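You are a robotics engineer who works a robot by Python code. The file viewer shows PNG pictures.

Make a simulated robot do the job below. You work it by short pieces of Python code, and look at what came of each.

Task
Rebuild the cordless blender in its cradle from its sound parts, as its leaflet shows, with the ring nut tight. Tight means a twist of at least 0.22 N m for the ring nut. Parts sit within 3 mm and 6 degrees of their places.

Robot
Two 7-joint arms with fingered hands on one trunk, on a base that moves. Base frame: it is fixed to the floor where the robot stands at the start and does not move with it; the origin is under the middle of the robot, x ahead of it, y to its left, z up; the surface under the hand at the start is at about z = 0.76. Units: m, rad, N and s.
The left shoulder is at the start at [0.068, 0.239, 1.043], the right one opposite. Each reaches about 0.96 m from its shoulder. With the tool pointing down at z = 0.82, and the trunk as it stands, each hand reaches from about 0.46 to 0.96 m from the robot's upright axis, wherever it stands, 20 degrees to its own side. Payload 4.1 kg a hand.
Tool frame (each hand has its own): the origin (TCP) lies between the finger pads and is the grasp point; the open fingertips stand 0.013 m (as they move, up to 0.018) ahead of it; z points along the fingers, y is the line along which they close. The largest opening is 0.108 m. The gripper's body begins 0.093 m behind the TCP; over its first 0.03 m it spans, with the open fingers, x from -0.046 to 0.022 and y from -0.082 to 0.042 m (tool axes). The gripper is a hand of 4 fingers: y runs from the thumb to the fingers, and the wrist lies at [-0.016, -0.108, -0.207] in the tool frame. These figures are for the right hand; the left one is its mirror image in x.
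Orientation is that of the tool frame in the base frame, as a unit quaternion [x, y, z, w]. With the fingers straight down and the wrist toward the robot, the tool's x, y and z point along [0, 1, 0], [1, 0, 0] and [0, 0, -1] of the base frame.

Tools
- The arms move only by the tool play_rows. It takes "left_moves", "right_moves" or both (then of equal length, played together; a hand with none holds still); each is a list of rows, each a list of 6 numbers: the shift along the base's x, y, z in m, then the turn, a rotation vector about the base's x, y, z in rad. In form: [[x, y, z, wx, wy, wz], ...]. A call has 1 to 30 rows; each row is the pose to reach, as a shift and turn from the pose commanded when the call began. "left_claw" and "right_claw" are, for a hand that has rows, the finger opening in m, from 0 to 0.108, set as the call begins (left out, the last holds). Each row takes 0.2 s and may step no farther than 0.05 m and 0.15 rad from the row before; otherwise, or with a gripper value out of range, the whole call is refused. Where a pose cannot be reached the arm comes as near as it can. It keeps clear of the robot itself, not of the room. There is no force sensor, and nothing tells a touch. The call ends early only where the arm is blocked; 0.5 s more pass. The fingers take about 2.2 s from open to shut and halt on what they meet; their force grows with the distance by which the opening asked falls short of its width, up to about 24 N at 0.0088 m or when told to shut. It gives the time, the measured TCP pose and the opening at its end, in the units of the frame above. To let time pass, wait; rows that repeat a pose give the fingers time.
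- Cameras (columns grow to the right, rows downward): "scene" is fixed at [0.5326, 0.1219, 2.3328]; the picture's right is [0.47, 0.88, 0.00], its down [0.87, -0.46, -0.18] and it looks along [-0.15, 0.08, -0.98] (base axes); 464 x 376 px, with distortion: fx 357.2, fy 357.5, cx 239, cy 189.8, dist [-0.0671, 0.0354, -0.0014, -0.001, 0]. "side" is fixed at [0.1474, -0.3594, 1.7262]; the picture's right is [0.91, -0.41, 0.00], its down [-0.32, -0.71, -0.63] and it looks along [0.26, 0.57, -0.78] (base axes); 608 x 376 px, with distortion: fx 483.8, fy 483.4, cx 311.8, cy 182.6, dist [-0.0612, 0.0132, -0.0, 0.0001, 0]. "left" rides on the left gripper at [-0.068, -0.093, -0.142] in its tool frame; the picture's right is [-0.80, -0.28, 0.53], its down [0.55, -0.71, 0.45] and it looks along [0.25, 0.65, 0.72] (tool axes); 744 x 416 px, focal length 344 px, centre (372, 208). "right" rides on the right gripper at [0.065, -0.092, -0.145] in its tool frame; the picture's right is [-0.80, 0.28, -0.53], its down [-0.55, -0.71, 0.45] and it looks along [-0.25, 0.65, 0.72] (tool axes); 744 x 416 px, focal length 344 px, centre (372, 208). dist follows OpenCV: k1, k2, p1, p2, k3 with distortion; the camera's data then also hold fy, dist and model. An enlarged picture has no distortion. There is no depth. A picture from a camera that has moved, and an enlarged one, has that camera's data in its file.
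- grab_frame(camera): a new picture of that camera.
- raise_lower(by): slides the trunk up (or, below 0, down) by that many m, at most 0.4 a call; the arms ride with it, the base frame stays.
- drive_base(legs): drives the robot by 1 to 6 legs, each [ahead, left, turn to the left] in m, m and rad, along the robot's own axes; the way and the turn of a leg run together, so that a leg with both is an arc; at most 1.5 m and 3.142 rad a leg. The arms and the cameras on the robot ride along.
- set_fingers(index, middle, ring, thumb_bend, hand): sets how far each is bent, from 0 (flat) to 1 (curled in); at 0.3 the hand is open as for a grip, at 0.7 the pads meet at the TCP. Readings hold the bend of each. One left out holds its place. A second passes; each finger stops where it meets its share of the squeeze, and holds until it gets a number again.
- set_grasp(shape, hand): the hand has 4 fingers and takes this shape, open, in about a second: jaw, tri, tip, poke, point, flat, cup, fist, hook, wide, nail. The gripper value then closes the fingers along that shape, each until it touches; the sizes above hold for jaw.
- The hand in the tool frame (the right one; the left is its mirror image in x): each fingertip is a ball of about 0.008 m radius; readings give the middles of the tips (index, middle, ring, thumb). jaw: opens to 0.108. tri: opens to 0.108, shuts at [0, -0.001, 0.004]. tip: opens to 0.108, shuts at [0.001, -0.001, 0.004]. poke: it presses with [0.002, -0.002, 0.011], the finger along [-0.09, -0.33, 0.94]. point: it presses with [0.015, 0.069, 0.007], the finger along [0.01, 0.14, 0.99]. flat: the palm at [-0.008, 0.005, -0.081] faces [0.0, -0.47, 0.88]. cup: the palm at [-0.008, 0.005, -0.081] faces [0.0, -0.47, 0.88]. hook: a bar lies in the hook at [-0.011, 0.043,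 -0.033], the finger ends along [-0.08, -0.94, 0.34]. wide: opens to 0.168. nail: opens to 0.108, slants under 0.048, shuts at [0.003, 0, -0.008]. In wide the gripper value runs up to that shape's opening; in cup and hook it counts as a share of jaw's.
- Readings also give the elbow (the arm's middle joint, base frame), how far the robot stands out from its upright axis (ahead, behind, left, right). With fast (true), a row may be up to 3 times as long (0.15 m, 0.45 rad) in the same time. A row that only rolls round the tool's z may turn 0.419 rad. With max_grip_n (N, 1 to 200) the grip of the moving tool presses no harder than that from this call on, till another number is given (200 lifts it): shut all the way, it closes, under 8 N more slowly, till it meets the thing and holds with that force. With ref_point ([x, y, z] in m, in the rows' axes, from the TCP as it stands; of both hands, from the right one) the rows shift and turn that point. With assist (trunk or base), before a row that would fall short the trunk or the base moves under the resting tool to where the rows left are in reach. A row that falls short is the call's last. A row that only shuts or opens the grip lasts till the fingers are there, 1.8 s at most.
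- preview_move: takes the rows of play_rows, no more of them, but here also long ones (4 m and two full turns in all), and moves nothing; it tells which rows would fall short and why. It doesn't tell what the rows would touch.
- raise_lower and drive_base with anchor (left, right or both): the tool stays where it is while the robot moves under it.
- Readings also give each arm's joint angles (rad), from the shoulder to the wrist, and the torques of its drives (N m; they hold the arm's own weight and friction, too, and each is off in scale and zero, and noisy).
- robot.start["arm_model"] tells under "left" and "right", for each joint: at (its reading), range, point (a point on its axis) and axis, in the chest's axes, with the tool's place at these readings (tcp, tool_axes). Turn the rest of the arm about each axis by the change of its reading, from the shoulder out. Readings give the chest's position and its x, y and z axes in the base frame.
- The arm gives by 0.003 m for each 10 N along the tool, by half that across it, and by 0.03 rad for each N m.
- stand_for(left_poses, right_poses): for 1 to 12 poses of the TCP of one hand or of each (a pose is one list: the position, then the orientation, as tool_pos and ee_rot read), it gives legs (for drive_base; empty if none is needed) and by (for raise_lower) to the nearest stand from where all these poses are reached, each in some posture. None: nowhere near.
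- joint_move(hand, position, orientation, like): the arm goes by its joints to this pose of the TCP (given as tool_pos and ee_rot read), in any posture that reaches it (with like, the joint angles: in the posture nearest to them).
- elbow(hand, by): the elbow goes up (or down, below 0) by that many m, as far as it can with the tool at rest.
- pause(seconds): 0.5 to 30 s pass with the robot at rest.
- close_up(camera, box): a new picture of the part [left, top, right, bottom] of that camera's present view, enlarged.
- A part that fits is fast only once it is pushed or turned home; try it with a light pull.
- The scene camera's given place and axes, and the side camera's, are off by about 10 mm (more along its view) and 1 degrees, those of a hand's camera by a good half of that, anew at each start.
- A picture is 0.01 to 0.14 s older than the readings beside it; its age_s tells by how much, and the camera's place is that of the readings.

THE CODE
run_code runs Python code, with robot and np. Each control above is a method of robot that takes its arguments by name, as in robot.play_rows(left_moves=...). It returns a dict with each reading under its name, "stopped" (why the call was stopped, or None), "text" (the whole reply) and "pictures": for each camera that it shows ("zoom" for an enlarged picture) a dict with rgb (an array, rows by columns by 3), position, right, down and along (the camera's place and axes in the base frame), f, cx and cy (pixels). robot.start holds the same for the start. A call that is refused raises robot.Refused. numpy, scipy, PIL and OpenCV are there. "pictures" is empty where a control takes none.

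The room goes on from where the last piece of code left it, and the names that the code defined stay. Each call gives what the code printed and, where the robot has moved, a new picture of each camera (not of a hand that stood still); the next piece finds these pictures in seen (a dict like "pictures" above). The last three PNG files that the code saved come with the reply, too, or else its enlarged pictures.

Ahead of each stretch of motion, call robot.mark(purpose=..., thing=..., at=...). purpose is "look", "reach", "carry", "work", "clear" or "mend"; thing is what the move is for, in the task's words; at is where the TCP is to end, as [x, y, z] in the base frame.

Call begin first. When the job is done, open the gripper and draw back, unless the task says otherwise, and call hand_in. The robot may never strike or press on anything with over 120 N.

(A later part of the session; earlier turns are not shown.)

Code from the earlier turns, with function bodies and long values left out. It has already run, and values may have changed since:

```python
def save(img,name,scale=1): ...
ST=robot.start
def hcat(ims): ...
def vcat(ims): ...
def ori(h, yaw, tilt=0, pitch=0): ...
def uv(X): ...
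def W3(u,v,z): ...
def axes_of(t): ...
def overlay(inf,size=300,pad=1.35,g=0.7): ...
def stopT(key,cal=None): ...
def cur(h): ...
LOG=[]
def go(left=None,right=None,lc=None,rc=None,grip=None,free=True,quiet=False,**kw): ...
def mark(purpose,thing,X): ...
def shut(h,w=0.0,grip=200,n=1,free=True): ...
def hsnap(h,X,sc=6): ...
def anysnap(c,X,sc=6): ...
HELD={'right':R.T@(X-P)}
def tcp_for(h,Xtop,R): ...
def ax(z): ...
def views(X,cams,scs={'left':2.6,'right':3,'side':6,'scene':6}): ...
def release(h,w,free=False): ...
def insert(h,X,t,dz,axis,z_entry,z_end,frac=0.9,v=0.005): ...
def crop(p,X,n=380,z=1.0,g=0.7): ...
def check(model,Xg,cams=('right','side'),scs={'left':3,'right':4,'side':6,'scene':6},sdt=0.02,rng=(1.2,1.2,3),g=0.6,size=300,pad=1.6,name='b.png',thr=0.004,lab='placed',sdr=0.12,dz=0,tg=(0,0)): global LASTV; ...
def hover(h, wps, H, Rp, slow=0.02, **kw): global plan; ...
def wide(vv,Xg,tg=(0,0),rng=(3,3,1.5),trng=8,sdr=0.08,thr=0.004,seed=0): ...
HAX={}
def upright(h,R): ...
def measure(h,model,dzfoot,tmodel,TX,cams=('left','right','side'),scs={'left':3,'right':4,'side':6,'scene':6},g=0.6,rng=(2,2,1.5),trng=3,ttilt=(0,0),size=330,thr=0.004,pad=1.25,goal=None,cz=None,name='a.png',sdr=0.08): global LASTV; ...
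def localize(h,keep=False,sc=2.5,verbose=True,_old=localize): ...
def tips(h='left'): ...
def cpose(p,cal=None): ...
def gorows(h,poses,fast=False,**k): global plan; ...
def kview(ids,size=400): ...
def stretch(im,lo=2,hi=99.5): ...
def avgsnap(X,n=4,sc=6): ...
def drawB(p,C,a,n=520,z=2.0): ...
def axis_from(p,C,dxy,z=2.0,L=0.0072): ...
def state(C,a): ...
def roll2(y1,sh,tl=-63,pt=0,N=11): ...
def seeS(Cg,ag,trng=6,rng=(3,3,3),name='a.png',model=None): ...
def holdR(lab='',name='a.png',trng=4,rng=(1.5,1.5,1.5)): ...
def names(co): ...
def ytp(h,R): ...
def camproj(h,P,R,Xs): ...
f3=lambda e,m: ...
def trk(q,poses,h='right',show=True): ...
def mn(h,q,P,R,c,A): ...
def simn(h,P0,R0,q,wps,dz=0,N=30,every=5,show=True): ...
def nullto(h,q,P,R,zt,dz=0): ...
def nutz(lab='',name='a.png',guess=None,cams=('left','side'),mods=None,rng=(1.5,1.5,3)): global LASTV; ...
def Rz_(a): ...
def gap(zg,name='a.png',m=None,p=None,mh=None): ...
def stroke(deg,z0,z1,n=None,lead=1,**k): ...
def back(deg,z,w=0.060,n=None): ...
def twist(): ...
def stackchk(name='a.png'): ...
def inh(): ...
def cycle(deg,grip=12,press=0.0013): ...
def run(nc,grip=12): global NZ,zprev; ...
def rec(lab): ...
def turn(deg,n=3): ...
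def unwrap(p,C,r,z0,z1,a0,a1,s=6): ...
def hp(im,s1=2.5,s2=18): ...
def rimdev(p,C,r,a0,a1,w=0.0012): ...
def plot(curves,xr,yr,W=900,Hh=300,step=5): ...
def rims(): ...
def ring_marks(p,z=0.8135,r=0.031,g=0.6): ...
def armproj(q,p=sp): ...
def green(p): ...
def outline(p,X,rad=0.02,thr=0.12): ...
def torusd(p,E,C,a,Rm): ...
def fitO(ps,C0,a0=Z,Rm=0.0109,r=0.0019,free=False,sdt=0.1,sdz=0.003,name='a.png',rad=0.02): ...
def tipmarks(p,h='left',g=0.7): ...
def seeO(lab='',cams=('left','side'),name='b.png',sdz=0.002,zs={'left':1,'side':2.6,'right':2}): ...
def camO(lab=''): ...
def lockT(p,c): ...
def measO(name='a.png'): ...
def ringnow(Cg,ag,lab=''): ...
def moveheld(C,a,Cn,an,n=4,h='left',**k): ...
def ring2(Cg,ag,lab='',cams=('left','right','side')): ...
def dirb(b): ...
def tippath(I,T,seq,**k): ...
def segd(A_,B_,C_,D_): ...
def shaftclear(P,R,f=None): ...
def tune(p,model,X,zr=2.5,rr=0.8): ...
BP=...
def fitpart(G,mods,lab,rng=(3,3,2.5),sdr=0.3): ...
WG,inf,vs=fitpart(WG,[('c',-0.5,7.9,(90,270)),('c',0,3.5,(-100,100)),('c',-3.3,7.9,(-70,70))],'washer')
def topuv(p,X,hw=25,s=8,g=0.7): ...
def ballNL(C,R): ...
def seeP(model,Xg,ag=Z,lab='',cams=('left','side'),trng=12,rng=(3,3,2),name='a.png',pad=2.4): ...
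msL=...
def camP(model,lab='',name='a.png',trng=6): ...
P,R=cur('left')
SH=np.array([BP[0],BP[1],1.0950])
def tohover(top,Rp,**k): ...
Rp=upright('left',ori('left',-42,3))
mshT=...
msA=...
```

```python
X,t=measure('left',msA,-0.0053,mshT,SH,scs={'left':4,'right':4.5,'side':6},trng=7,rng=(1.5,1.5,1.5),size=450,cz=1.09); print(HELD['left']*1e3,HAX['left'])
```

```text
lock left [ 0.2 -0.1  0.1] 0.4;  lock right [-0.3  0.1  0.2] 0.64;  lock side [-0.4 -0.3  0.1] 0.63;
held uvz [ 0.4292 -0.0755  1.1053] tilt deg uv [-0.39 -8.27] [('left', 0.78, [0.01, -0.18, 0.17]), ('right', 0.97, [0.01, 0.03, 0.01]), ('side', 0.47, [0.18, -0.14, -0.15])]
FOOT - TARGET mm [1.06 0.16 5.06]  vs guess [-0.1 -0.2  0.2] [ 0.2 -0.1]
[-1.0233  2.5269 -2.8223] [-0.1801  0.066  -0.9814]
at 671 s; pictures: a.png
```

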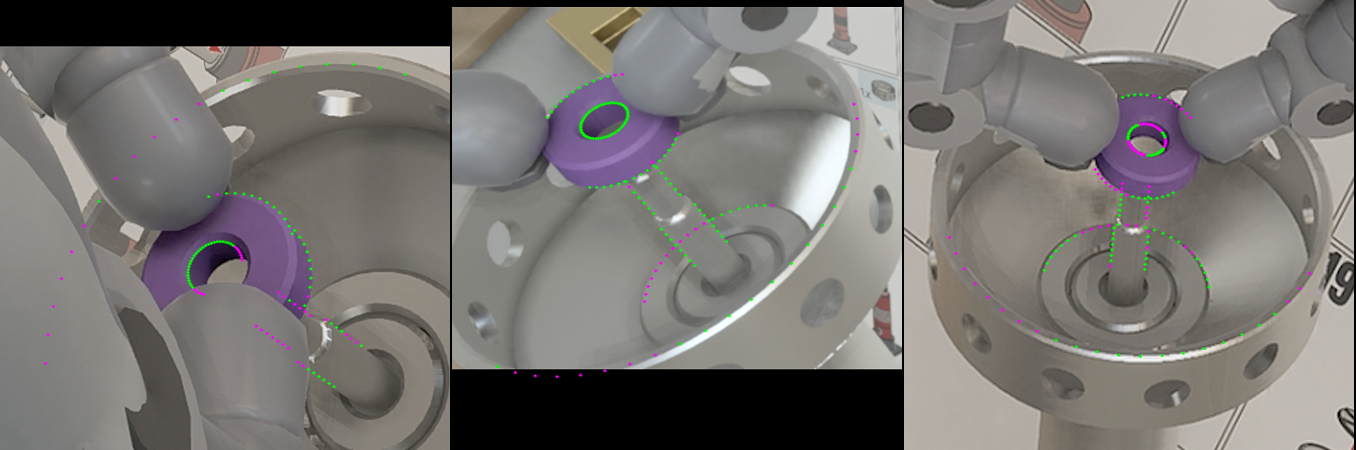

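```python
insert('left',X,t,-0.004,SH,1.0985,1.0885,frac=0.7,v=0.003); tips()
mshT2={'left':[('c',-6.9,32.1,(100,220)),('c',-0.6,2.3,(90,270)),('c',-30.2,14.25,(90,200))],'right':[('s',-24,-17,2.95),('c',-6.9,32.1,(-70,70)),('c',-30.2,14.25,(120,240)),('c',-0.6,2.3,(90,270))],'side':[('s',-26,-20,2.95),('c',-6.9,32.1,(-70,70)),('c',-30.2,14.25,(60,120)),('c',-30.2,14.25,(240,300)),('c',-0.6,2.3,(90,270))]}
msB={'left':[msL['left'][0],msL['left'][2]],'side':[('c',-0.5,9.05,(140,220)),('c',-0.3,3.3,(-100,100)),('c',-4.8,9.0,(-50,50))],'right':[('c',-0.5,9.05,(140,220)),('c',-0.3,3.3,(-100,100)),('c',-4.8,9.0,(-50,50))]}
X,t=measure('left',msB,-0.0053,mshT2,SH,scs={'left':4,'right':4.5,'side':6},trng=7,rng=(2,2,2.5),size=450,cz=1.088)
save(hcat([crop(LASTV[c],SH+[0,0,-0.004],416,z,0.7) for c,z in (('left',1.1),('right',1.0),('side',1.6))]),'b.png')
```

```text
left t 672.6 uvz [ 0.4272 -0.0732  1.0894] meas-cmd [-0.3 -1.  -1.7] [3. 1. 3.] w 0.0106 q [ 1.03  0.51 -0.92  2.06  0.85 -1.37  0.84] elb [0.27 0.34 1.16]
   tips [-0.0015, 0.0132, -0.0069] [-0.002, -0.0116, -0.009] dist 0.0248 bend [0.72, 0.99, 1.0, 0.29] tq [20.7   4.99  8.83  2.91 -1.25  0.68 -0.03]
  lock left [-0.9 -0.1  0.1] 0.66;  lock right [-0.1  0.3 -0.4] 0.64;  lock side [-0.4 -0.2 -0. ] 0.81;
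held uvz [ 0.4284 -0.0758  1.0924] tilt deg uv [-2.35 -2.47] [('left', 0.78, [0.06, -0.12]), ('right', 0.95, [-0.04, 0.08, 0.14]), ('side', 0.79, [0.04, 0.02, -0.14])]
FOOT - TARGET mm [ 0.39 -0.7  -7.93]  vs guess [-0.1  0.5  0.7] [-2.1 -0.5]
at 673 s; pictures: scene, left, side, a.png, b.png
```

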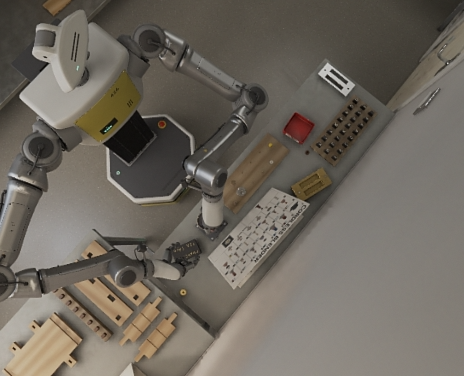

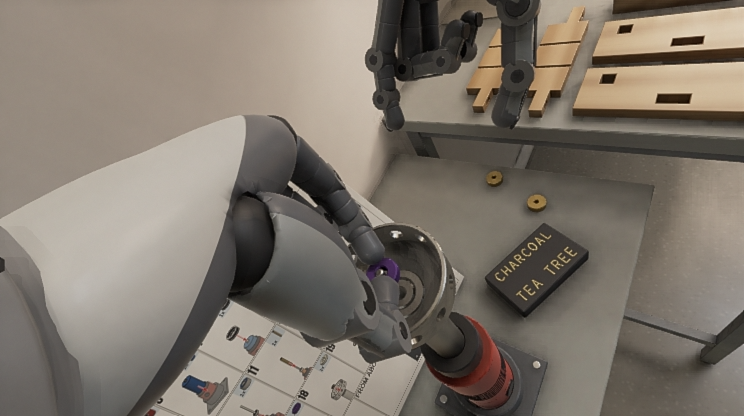

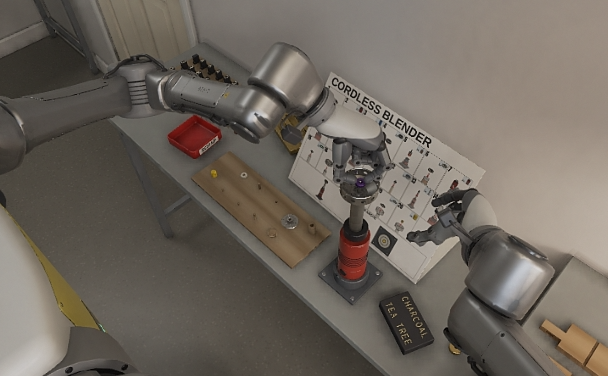

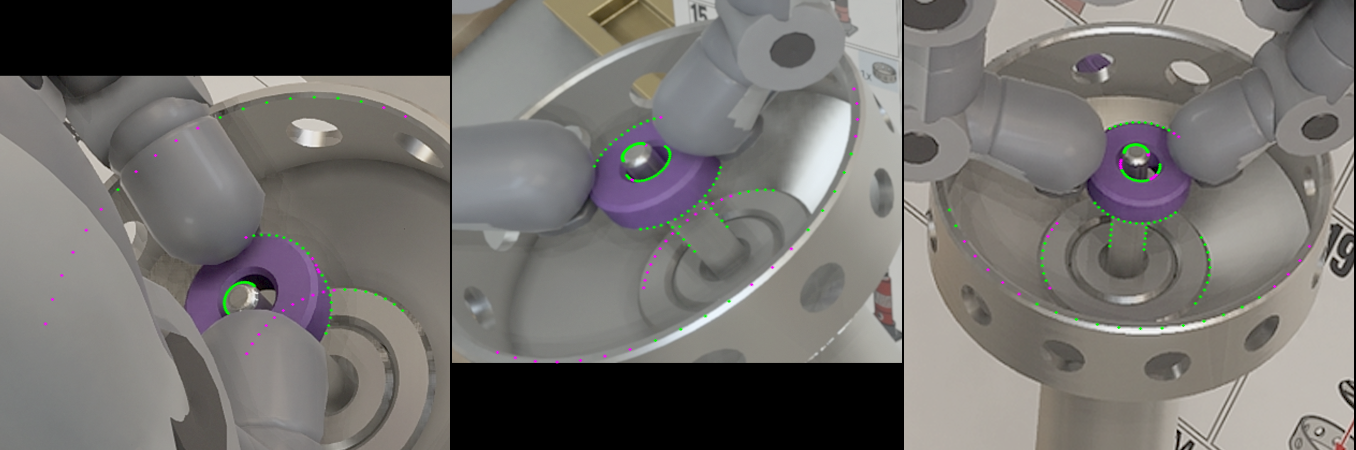

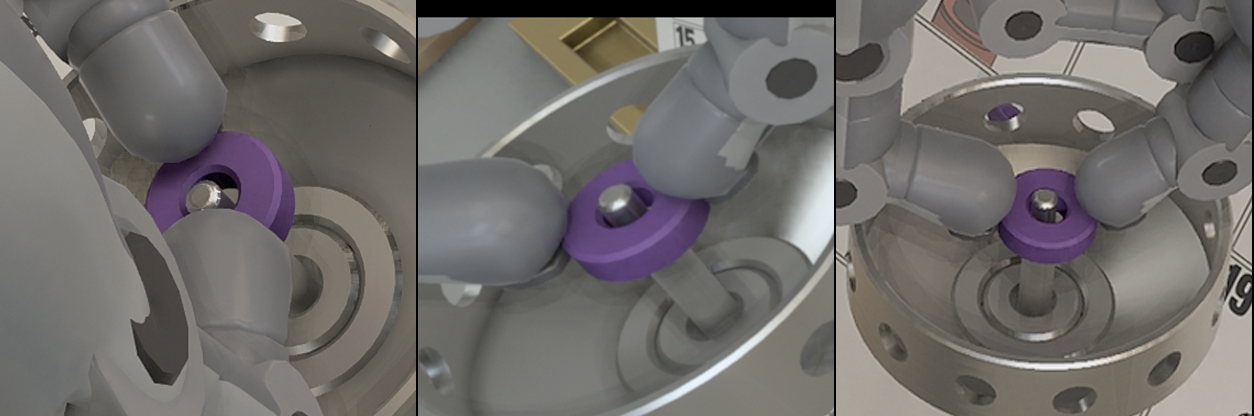

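```python
P,R=cur('left'); d=W3(-0.0003,0.0006,0)
gorows('left',[(P+d*0.6+[0,0,-0.0015],R),(P+d+[0,0,-0.0035],R),(P+d+[0,0,-0.005],R),(P+d+[0,0,-0.0055],R)],free=False); tips()
vs=views(SH+[0,0,-0.012],('left','right','side'),{'left':4,'right':4.5,'side':6}); im0=hcat([crop(vs[c],SH+[0,0,-0.01],416,z,0.7) for c,z in (('left',1.0),('right',0.9),('side',1.5))])
mark('clear','purple seal',P+[0,0,0.03])
release('left',0.017); tips()
vs=views(SH+[0,0,-0.012],('left','right','side'),{'left':4,'right':4.5,'side':6}); im1=hcat([crop(vs[c],SH+[0,0,-0.01],416,z,0.7) for c,z in (('left',1.0),('right',0.9),('side',1.5))])
save(vcat([im0,im1]),'a.png')
```

```text
left t 673.9 uvz [ 0.4269 -0.0726  1.0839] meas-cmd [ 0.1 -0.8  0.9] [3. 1. 4.] w 0.0097 q [ 1.02  0.51 -0.92  2.06  0.84 -1.37  0.83] elb [0.27 0.34 1.15]
   tips [-0.0036, 0.0137, -0.007] [-0.002, -0.0116, -0.009] dist 0.0253 bend [0.72, 0.99, 1.0, 0.29] tq [19.77  5.39  8.1   1.71 -1.18  0.52 -0.09]
left t 675.3 uvz [ 0.4269 -0.0726  1.0839] meas-cmd [ 0.3 -1.1  0.5] [4. 2. 3.] w 0.0178 q [ 1.02  0.51 -0.92  2.06  0.84 -1.37  0.83] elb [0.27 0.34 1.15]
   tips [-0.0028, 0.0159, -0.0072] [-0.0013, -0.0176, -0.009] dist 0.0335 bend [0.71, 0.99, 1.0, 0.3] tq [18.89  5.87  8.32  2.33 -1.1   0.54 -0.08]
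at 675 s; pictures: scene, left, side, a.png
```

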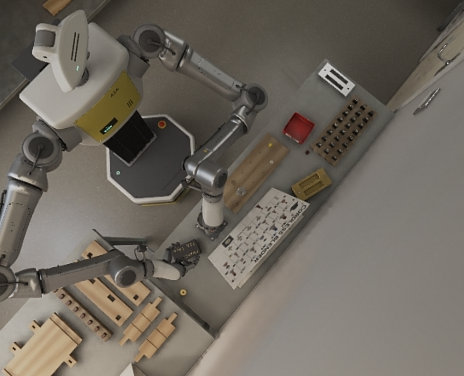

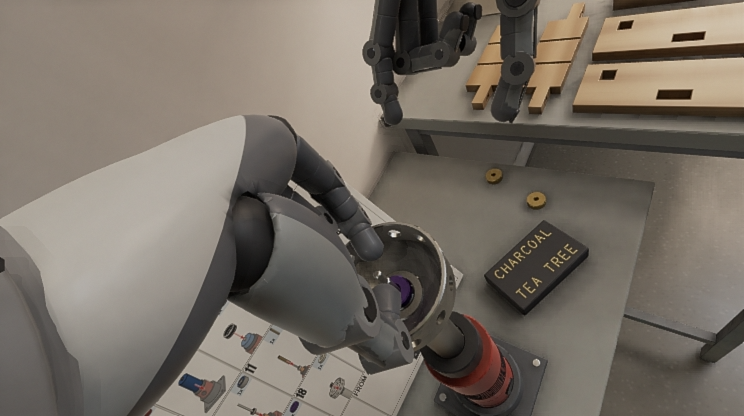

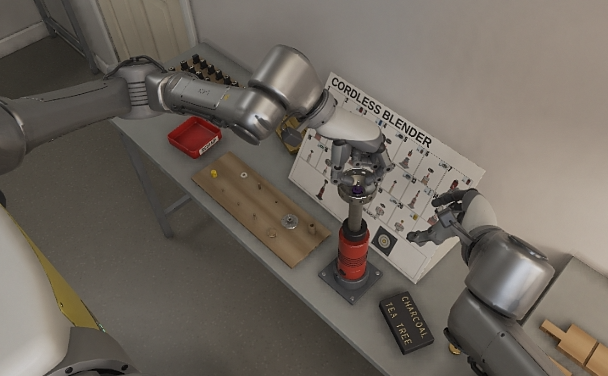

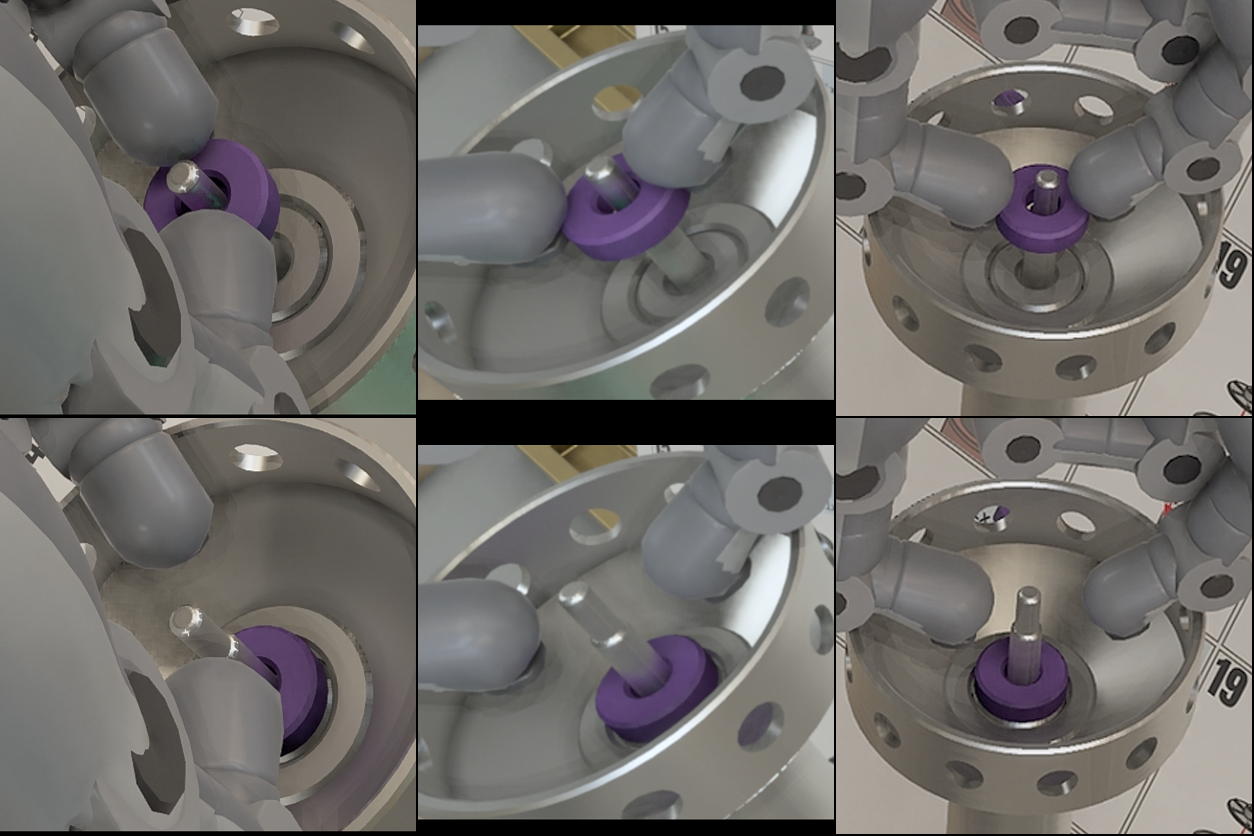

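```python
RS=ori('left',-38,0); PGS=ballNL(np.array([WG[0],WG[1],0.7745]),RS); P,R=cur('left')
go(left=[(P+[0,0,0.022],R),(P+W3(0,0.02,0.04),R)],vmax=0.02,v0=0.004,v1=0.015,rnd=0.01)
mark('reach','white washer',PGS)
hover('left',[(W3(0.435,0.06,1.11),ori('left',-40,4)),(W3(0.445,0.27,0.92),RS)],PGS+[0,0,0.018],RS,slow=0.012,lc=0.026,grip=200,vmax=0.04,v0=0.015,rnd=0.04)
localize('right',verbose=False)
msP=[('c',-0.5,9.05,(100,260)),('c',-0.3,3.3,(-100,100))]
Xs,t=check({'side':msP+[('c',-4.8,9.0,(-60,60))],'right':msP,'scene':[('c',-0.3,9.0,'all')]},np.array([SH[0],SH[1],1.0706]),cams=('right','side','scene'),scs={'right':6,'side':6,'scene':6},rng=(2.5,2.5,2),size=350,pad=3.5,name='b.png',lab='seal')
mwash=[('c',-0.4,8.0,(90,270)),('c',0,3.6,(-100,100)),('c',-3.1,8.0,(-60,60))]
X,a=seeP(mwash,WG,lab='washer',trng=0,rng=(2.5,2.5,1)); WG=X.copy()
```

```text
left t 676.5 uvz [ 0.4269 -0.0525  1.1239] meas-cmd [-0.1  0.1  0. ] [ 3. -0.  3.] w 0.0179 q [ 1.06  0.56 -0.85  2.1   0.94 -1.41  0.83] elb [0.28 0.35 1.18]
left t 681.1 uvz [0.4501 0.3134 0.7854] meas-cmd [-1.1 -1.7  1.7] [-2. -2.  1.] w 0.0254 q [ 0.39  0.95 -0.82  1.7   0.93 -0.68  0.04] elb [0.07 0.53 1.09]
seal uvz [ 0.4281 -0.0746  1.0706] tilt deg uv [ 1.35 -0.48] [('right', 0.75, [0.09, -0.06]), ('side', 0.86, [0.13, 0.26, -0.09]), ('scene', 0.8, [0.81])]
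no leaflet
washer uvz [0.4498 0.313  0.7729] tilt deg uv [ 0. -0.] [('left', 0.83, [-0.01, 0.04, 0.01]), ('side', 0.98, [-0.03, 0.0, 0.01])]
   in hand [-0.5 -0.  12.5] [-0.002  0.002 -1.   ] rel balls [ 0.5 -0.1 20.6] dist 41.7 ball z [0.7928, 0.7943]
at 681 s; pictures: scene, left, side, b.png, a.png
```

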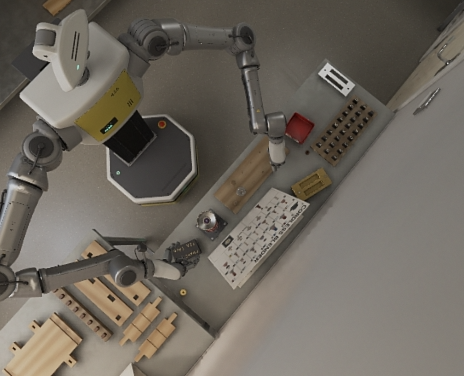

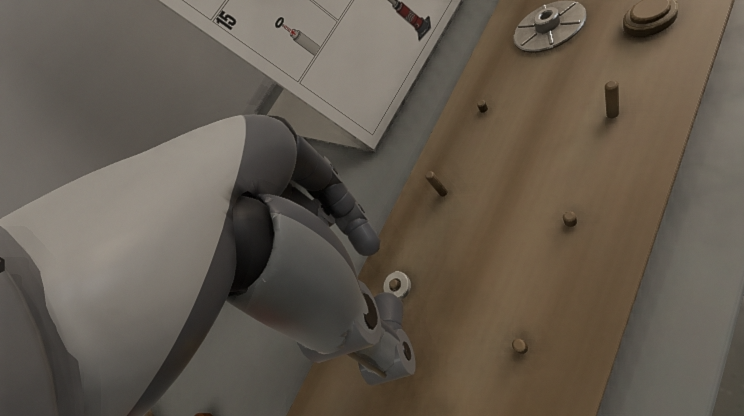

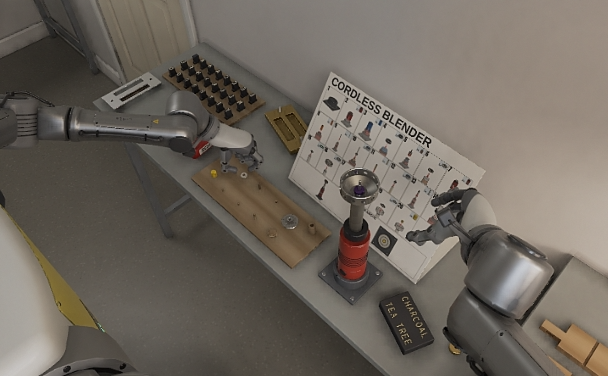

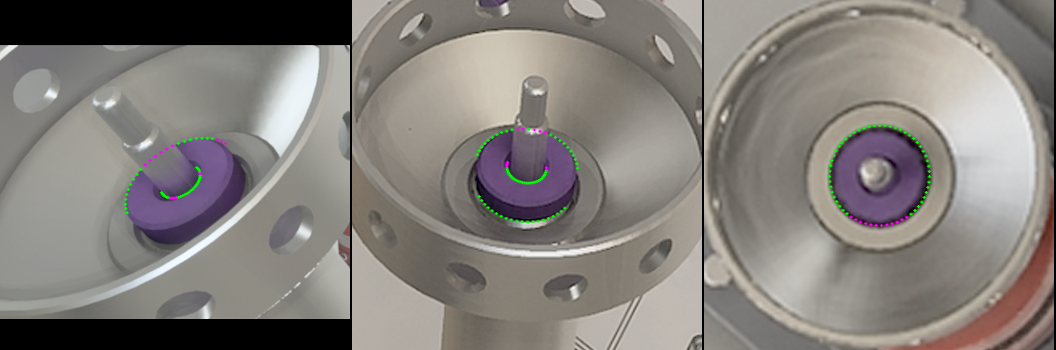

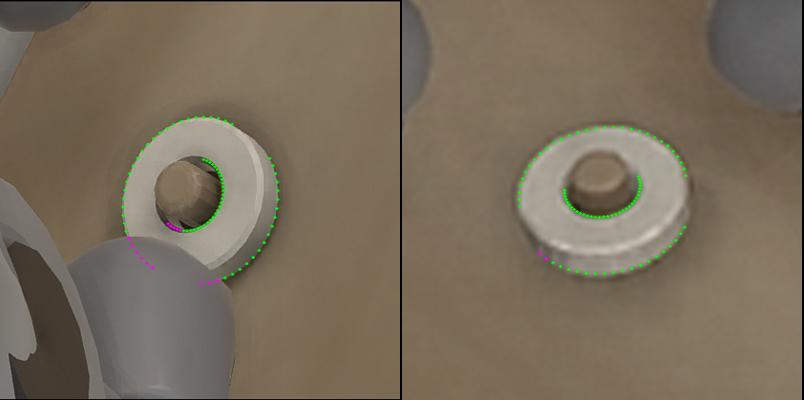

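```python
import inspect
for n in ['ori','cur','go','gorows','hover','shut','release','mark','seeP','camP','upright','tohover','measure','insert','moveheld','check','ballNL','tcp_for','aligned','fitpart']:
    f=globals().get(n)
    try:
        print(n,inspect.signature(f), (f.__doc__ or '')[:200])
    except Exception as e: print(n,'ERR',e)
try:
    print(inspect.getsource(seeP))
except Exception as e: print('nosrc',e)
print(mwash); print(mshT); print(mshT2); print(msA); print(msB); print(msL)
print(cur('left'))
from PIL import Image
Image.fromarray(np.zeros((8,8,3),np.uint8)).save('s.png')
```

```text
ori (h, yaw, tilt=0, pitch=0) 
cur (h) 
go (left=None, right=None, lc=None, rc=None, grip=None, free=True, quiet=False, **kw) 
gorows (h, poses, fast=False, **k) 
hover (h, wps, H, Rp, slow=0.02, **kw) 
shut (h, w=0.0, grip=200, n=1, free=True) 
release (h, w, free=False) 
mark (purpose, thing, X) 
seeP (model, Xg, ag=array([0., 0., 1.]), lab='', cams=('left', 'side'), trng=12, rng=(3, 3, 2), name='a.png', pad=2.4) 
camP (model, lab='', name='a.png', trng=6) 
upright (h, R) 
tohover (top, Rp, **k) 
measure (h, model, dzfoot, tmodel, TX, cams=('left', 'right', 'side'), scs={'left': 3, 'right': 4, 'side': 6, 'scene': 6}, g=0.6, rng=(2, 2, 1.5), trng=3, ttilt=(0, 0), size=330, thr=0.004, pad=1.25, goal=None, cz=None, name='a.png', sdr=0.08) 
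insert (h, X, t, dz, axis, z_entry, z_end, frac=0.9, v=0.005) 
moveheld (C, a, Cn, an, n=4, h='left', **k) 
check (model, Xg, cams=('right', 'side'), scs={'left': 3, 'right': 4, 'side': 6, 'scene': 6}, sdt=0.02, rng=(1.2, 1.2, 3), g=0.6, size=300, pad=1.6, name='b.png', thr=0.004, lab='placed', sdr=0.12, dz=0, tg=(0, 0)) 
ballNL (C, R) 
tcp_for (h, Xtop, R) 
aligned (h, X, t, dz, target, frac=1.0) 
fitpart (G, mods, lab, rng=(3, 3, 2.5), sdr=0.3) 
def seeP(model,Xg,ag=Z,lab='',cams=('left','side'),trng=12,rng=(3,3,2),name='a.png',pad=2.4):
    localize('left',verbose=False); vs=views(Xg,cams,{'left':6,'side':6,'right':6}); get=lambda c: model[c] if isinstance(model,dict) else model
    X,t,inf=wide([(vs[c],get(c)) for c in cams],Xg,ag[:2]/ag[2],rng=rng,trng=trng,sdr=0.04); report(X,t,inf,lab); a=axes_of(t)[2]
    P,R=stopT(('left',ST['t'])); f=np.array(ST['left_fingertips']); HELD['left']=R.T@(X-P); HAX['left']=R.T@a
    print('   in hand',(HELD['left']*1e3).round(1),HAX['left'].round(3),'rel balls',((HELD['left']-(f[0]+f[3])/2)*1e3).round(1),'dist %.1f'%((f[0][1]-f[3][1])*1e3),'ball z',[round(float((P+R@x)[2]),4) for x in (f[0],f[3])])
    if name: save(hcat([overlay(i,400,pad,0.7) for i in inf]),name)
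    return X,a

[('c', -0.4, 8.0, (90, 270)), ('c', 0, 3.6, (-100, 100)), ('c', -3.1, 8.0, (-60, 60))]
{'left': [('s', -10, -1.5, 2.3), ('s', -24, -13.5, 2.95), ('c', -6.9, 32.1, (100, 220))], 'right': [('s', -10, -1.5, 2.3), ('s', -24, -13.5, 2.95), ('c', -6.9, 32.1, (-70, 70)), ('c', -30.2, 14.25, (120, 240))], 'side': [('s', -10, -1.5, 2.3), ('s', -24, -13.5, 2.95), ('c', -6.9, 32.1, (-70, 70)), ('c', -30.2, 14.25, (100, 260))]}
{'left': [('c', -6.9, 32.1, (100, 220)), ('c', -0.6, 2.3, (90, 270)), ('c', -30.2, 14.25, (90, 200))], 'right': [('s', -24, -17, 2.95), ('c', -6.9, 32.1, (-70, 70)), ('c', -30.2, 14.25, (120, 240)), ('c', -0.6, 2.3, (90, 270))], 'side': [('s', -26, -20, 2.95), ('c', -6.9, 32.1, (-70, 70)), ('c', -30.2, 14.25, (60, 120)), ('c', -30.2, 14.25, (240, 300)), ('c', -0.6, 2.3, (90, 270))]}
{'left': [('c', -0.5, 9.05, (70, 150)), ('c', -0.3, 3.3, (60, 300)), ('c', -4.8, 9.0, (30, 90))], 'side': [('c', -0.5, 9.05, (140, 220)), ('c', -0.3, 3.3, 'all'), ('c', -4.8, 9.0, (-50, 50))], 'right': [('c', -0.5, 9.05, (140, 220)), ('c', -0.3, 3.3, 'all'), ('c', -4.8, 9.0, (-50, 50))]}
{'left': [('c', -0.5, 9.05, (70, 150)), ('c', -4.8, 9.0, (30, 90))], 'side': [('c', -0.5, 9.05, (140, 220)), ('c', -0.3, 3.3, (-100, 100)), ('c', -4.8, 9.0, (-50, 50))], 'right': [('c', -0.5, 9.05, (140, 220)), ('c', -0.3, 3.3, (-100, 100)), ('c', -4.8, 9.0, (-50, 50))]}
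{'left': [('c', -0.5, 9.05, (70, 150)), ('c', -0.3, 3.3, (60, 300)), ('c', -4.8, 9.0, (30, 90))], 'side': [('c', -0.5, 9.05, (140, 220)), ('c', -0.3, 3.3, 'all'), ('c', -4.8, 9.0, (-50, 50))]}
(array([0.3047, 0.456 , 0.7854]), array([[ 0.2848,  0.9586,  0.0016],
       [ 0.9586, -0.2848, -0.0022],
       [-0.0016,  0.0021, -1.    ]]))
at 681 s; pictures: s.png
```

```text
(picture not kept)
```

```python
X,a=seeP(mwash,WG,lab='washer',cams=('left',),trng=0.01)
```

```text
no leaflet
washer uvz [0.4497 0.313  0.7732] tilt deg uv [ 0.09 -0.98] [('left', 0.83, [-0.03, 0.04, 0.03])]
   in hand [-0.5 -0.1 12.3] [-0.014  0.014 -1.   ] rel balls [ 0.5 -0.2 20.4] dist 41.7 ball z [0.7928, 0.7943]
at 681 s; pictures: a.png
```

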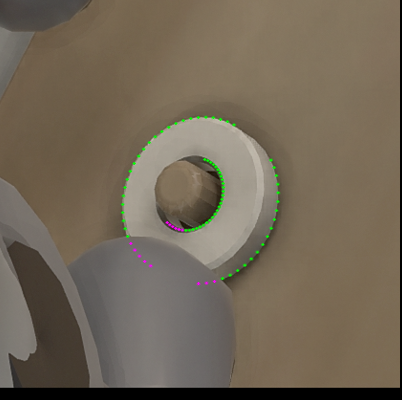

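```python
for l in LOG[-60:]:
    if l[1]=='left': print(round(l[0],1),uv(l[2]).round(4),(uv(l[3]-l[2])*1e3).round(1))
print(np.array(ST['left_fingertips']),ST['left_width'])
Image.fromarray(np.zeros((8,8,3),np.uint8)).save('s.png')
```

```text
608.8 [ 0.4272 -0.0786  1.055 ] [-0.1 -0.2  0.8]
610.3 [ 0.4272 -0.0786  1.055 ] [ 0.1 -0.3  0.9]
612.0 [ 0.4248 -0.0772  1.0585] [0.3 0.8 0.5]
623.1 [ 0.4248 -0.0772  1.0585] [-0.3 -0.3 -0. ]
624.7 [ 0.4201 -0.0748  1.0511] [-0.4 -1.  -2.2]
625.8 [ 0.4202 -0.0734  1.056 ] [ 0.1  0.3 -0.9]
626.7 [ 0.4244 -0.0776  1.0594] [ 1.3  0.5 -1.5]
628.9 [ 0.4272 -0.1053  1.0571] [ 0.2 -0.7 -0.5]
631.0 [0.4098 0.0197 1.1299] [-0.  -0.1 -0. ]
637.4 [0.4093 0.6703 0.8115] [ 0.  0. -0.]
638.7 [0.409  0.6682 0.7816] [-0.7 -0.3 -0.1]
640.2 [0.409  0.6682 0.7816] [-0.7 -0.5  0.3]
640.9 [0.409  0.6682 0.7816] [-0.5 -0.5  0.2]
642.6 [0.41   0.6684 0.8158] [1.3 0.2 0.2]
649.0 [ 0.4257 -0.077   1.0944] [-0. -0.  0.]
650.7 [ 0.427  -0.0768  1.078 ] [-0.4 -0.2  1.1]
652.0 [ 0.427  -0.0768  1.0782] [-0.2 -0.2  0.8]
653.6 [ 0.427  -0.0768  1.0782] [-0.4  0.2  0. ]
655.5 [0.4055 0.0402 1.1197] [ 0.1  0.1 -0.1]
660.4 [0.4134 0.256  0.7813] [-0.  0. -0.]
661.5 [0.4137 0.2538 0.767 ] [ 0.7 -0.3  1.6]
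662.8 [0.4137 0.2538 0.767 ] [ 0.9 -0.7  1.5]
664.1 [0.4137 0.2538 0.774 ] [ 0.8 -1.  -0.8]
665.9 [0.4133 0.2531 0.7819] [-0.4 -0.7 -0.1]
671.1 [ 0.4283 -0.0733  1.1024] [0. 0. 0.]
672.6 [ 0.4272 -0.0732  1.0894] [-0.3 -1.  -1.7]
673.9 [ 0.4269 -0.0726  1.0839] [ 0.1 -0.8  0.9]
675.3 [ 0.4269 -0.0726  1.0839] [ 0.3 -1.1  0.5]
676.5 [ 0.4269 -0.0525  1.1239] [-0.   0.1  0. ]
681.1 [0.4501 0.3134 0.7854] [-0.  -0.1  0.1]
[[-0.002   0.0209 -0.0073]
 [ 0.0087 -0.0033 -0.0513]
 [ 0.0273 -0.0083 -0.0598]
 [ 0.     -0.0208 -0.0089]] 0.0254
at 681 s; pictures: s.png
```

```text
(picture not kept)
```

```python
P,R=cur('left'); T=P.copy(); T[2]=0.7670
mark('reach','white washer',T)
go(left=[(T,R)],vmax=0.008,v0=0.004,v1=0.002,acc=0.003,free=False)
X,a=seeP(mwash,WG,lab='washer',cams=('left',),trng=0.01)
print(np.array(ST['left_fingertips'])[[0,3]])
```

```text
left t 682.2 uvz [0.4501 0.3134 0.767 ] meas-cmd [-0.2 -0.3  0.4] [-1. -2. -1.] w 0.0256 q [ 0.39  0.92 -0.83  1.66  0.93 -0.65  0.01] elb [0.07 0.52 1.08]
no leaflet
washer uvz [0.449  0.3135 0.7726] tilt deg uv [ 0.28 -0.24] [('left', 0.94, [-0.03, 0.07, 0.02])]
   in hand [-0.3 -1.  -5.3] [-0.002  0.011 -1.   ] rel balls [ 0.8 -0.1  3.3] dist 39.8 ball z [0.7757, 0.7762]
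[[-0.0022  0.019  -0.0082]
 [ 0.     -0.0208 -0.0089]]
at 682 s; pictures: scene, left, side, a.png
```

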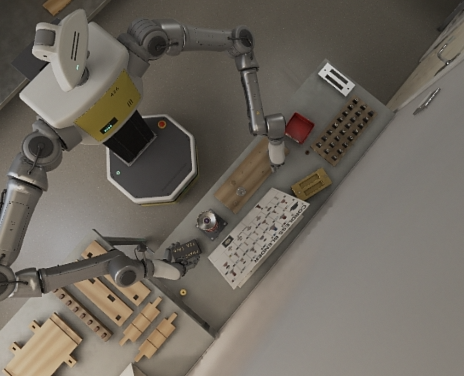

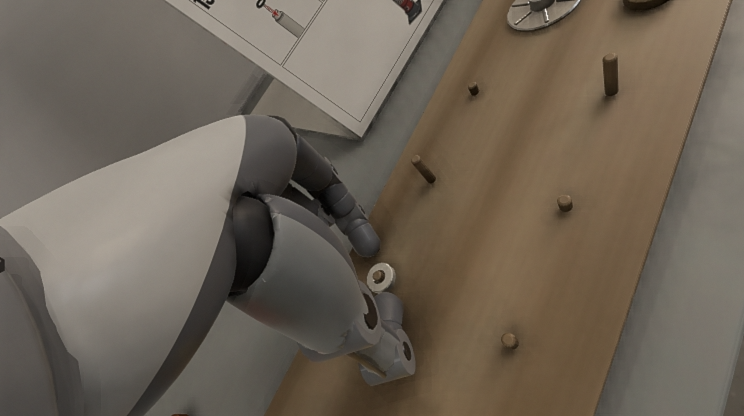

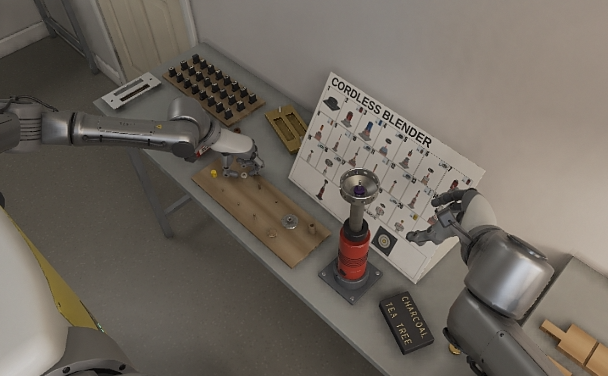

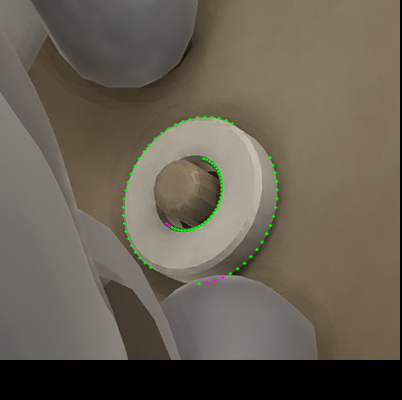

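```python
shut('left',0.0,5,n=2,free=False)
X,a=seeP(mwash,WG,lab='washer',cams=('left',),trng=12)
print(np.array(ST['left_fingertips'])[[0,3]])
```

```text
left t 683.1 uvz [0.4501 0.3134 0.767 ] meas-cmd [ 1.2 -0.4  0.7] [-1. -3. -0.] w 0.012 q [ 0.39  0.92 -0.83  1.66  0.93 -0.65  0.01] elb [0.07 0.52 1.08]
no leaflet
washer uvz [0.4506 0.313  0.7723] tilt deg uv [ 0.44 -4.05] [('left', 0.59, [0.0, 0.01, 0.01])]
   in hand [-0.5 -0.5 -4.6] [-0.053  0.054 -0.997] rel balls [ 1.4 -0.7  3.6] dist 24.8 ball z [0.7759, 0.7759]
[[-0.0025  0.0126 -0.0082]
 [-0.0013 -0.0122 -0.0083]]
at 683 s; pictures: scene, left, side, a.png
```

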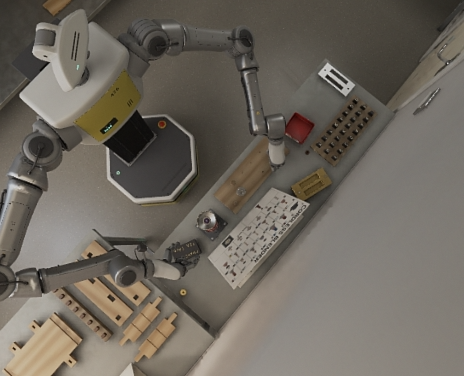

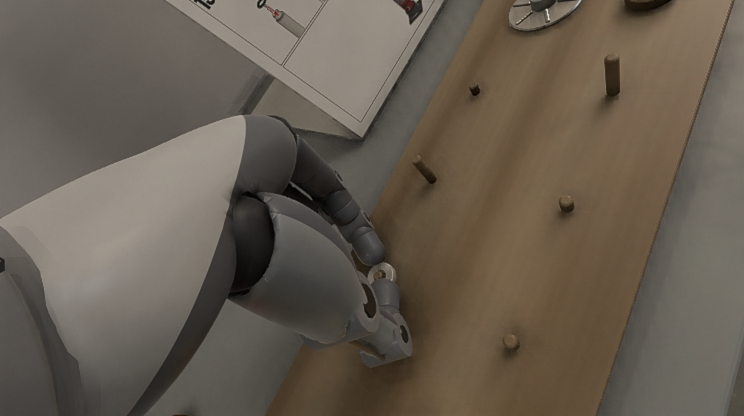

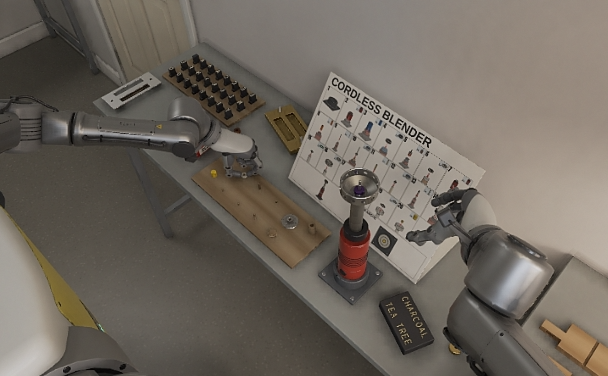

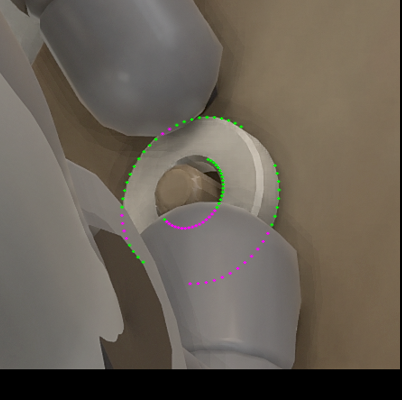

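```python
P,R=cur('left'); T=P+[0,0,0.008]
mark('carry','white washer',np.array([SH[0],SH[1],1.084]))
go(left=[(T,R)],vmax=0.003,v0=0.0015,v1=0.002,acc=0.002,free=False)
mw2=[('c', -0.4, 8.0, (90, 270)), ('c', 0, 3.6, (-100, 100)), ('c', -3.1, 8.0, (-60, 60))]
P,R=stopT(('left',ST['t']))
p=hsnap('left',P+R@HELD['left'],6); p2=anysnap('side',P+R@HELD['left'],6)
print(np.array(ST['left_fingertips'])[[0,3]])
X,a=seeP(mwash,P+R@HELD['left']-[0,0,0.002],lab='washer',cams=('left',),trng=12,rng=(3,3,6))
```

```text
left t 684.2 uvz [0.4501 0.3134 0.775 ] meas-cmd [ 0.3 -0.4 -1.5] [ 2.  0. -1.] w 0.0074 q [ 0.39  0.93 -0.83  1.68  0.93 -0.66  0.02] elb [0.07 0.52 1.08]
[[-0.0016  0.0118 -0.0072]
 [-0.0016 -0.0121 -0.0092]]
no leaflet
washer uvz [0.451  0.312  0.7749] tilt deg uv [ -3.85 -10.9 ] [('left', 0.49, [-0.03, 0.02, 0.01])]
   in hand [-0.5  1.1 -1.4] [-0.187  0.064 -0.98 ] rel balls [1.1 1.2 6.8] dist 23.9 ball z [0.7807, 0.7826]
at 684 s; pictures: scene, left, side, a.png
```

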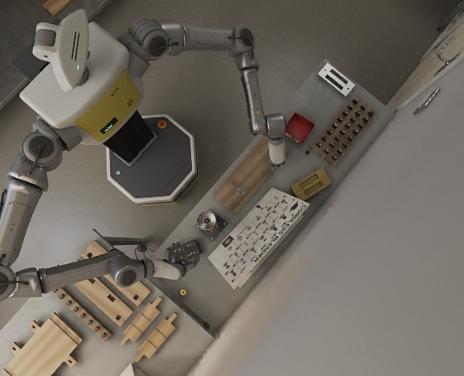

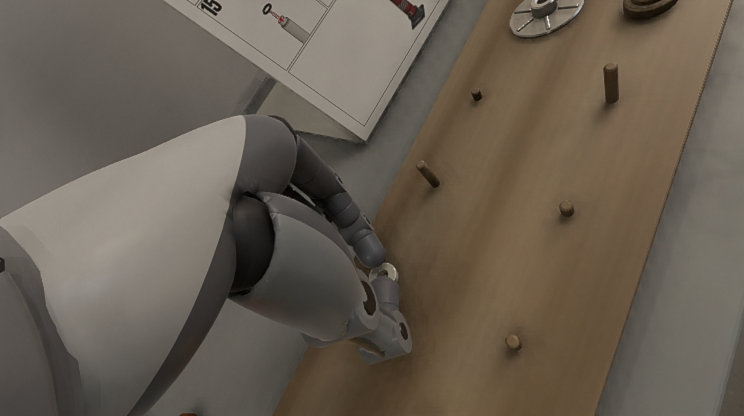

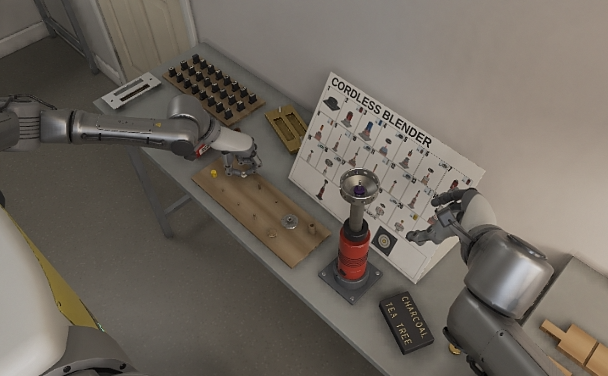

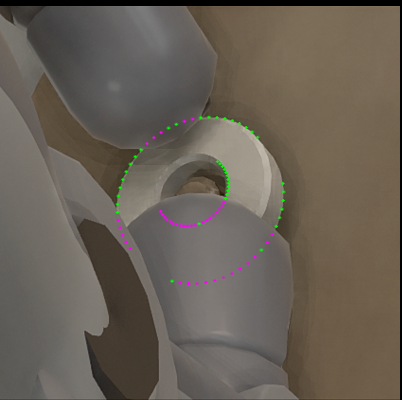

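```python
P,R=stopT(('left',ST['t'])); Xg=P+R@HELD['left']
p=hsnap('left',Xg,6); p2=anysnap('side',Xg,6); p3=anysnap('right',Xg,6)
save(hcat([crop(p,Xg,480,2.0,0.6),crop(p2,Xg,480,4.0,0.6),crop(p3,Xg,480,4,0.6)]),'a.png')
```

```text
at 684 s; pictures: a.png
```

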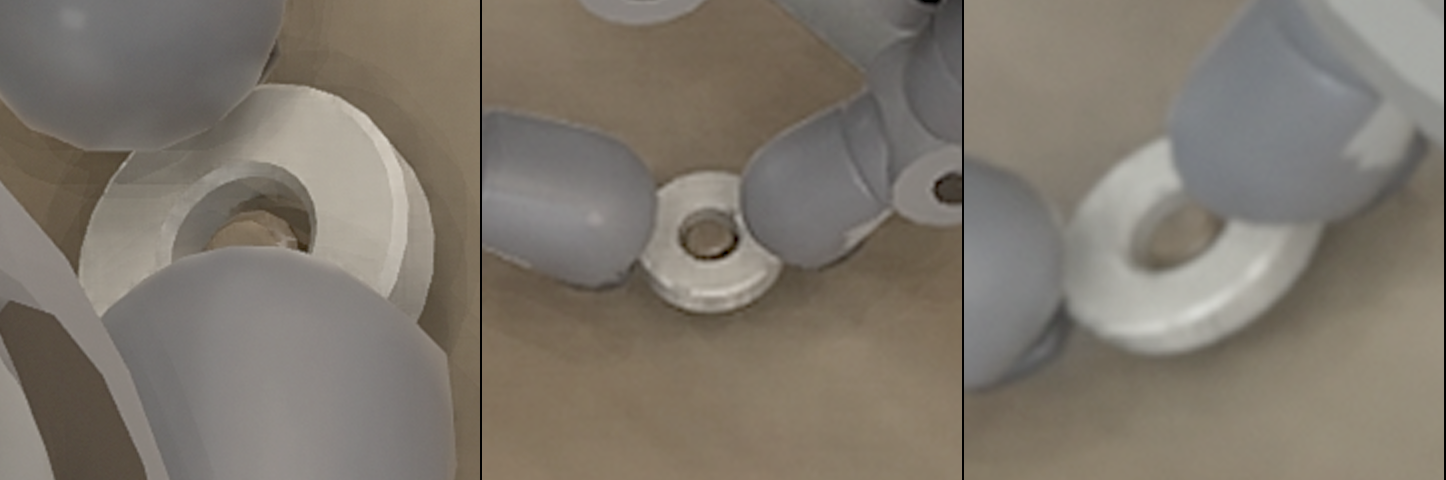

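```python
mw3=[('c', -0.4, 8.0, (80, 170)), ('c', -0.3, 3.45, (-100, 100)), ('c', -3.1, 8.0, (-60, 60))]
def orientmodel(): pass
P,R=cur('left'); T=P+[0,0,0.009]
go(left=[(T,R)],vmax=0.004,v0=0.002,v1=0.002,acc=0.002,free=True)
P,R=stopT(('left',ST['t'])); Xg=P+R@HELD['left']
p=hsnap('left',Xg,6); p2=anysnap('side',Xg,6); p3=anysnap('right',Xg,6)
print(np.array(ST['left_fingertips'])[[0,3]])
save(hcat([crop(p,Xg,480,2.0,0.6),crop(p2,Xg,480,4.0,0.6),crop(p3,Xg,480,4,0.6)]),'a.png')
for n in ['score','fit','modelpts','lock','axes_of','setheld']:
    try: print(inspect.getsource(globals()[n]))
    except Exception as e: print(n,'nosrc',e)
```

```text
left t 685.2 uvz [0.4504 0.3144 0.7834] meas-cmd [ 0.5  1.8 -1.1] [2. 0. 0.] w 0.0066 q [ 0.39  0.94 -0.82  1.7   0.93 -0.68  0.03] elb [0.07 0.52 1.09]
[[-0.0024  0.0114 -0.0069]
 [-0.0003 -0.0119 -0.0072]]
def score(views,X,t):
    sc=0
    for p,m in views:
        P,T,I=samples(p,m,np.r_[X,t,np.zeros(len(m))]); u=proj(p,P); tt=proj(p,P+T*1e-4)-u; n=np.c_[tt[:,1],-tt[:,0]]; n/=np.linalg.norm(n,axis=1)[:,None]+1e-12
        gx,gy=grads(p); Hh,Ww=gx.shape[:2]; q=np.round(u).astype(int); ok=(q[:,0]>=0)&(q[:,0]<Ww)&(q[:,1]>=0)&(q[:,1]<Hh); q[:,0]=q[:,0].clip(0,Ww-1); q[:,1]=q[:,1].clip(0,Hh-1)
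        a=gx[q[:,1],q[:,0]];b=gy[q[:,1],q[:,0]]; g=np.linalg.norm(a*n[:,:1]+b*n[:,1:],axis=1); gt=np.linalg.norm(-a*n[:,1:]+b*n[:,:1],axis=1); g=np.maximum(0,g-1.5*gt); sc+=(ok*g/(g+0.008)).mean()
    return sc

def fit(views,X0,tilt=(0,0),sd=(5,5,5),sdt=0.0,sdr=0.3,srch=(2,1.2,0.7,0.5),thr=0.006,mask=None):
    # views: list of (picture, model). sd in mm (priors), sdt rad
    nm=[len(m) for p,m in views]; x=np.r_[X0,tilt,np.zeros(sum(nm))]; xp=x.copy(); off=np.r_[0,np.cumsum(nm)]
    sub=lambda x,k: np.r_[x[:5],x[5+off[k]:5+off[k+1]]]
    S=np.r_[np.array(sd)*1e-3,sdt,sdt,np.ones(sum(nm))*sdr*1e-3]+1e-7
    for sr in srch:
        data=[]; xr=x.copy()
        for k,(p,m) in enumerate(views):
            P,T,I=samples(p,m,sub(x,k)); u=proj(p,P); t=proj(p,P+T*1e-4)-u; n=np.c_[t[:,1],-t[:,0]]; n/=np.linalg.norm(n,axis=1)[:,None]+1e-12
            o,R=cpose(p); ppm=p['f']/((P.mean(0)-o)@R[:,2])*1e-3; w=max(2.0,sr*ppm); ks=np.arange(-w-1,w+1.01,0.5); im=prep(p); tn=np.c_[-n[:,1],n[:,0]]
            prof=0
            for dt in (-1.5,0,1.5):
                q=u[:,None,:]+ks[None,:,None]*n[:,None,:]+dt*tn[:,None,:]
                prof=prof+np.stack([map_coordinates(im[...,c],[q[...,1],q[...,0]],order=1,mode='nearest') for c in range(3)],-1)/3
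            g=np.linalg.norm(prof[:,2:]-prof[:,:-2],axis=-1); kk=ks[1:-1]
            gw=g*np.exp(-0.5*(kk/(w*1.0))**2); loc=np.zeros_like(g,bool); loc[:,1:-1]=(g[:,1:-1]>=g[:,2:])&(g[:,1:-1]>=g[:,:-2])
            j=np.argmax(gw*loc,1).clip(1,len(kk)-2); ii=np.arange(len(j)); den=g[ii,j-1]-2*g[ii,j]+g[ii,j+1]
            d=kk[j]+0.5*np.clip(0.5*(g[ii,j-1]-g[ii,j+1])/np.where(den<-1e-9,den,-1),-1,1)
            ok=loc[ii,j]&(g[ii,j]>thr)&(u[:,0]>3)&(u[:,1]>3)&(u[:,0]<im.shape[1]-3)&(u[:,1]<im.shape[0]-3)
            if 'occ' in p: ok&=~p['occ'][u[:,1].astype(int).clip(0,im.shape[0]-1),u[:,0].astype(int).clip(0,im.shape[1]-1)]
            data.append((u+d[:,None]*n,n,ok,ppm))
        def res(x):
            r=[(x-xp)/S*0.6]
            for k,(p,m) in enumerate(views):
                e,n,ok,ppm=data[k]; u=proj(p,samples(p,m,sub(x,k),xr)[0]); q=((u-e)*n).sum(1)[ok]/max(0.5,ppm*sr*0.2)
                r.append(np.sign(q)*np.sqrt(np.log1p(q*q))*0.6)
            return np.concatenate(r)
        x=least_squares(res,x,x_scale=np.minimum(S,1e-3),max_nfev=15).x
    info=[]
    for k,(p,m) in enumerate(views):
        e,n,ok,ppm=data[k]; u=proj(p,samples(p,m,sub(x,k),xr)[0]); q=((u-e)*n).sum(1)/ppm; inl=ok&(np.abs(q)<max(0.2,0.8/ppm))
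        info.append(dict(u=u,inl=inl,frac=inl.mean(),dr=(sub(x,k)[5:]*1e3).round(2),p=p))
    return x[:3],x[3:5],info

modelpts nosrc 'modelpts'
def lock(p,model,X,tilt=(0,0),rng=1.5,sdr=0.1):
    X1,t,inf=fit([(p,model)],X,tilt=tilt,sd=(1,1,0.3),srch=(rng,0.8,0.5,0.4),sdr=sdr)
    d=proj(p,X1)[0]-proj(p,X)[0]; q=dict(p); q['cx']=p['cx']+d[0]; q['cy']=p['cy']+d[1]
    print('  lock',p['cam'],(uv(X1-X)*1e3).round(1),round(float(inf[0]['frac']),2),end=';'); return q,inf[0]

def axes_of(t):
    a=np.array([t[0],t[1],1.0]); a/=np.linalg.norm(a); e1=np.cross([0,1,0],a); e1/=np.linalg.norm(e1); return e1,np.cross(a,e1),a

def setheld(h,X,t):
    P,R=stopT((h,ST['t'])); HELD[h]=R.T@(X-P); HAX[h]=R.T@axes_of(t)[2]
at 685 s; pictures: scene, left, side, a.png
```

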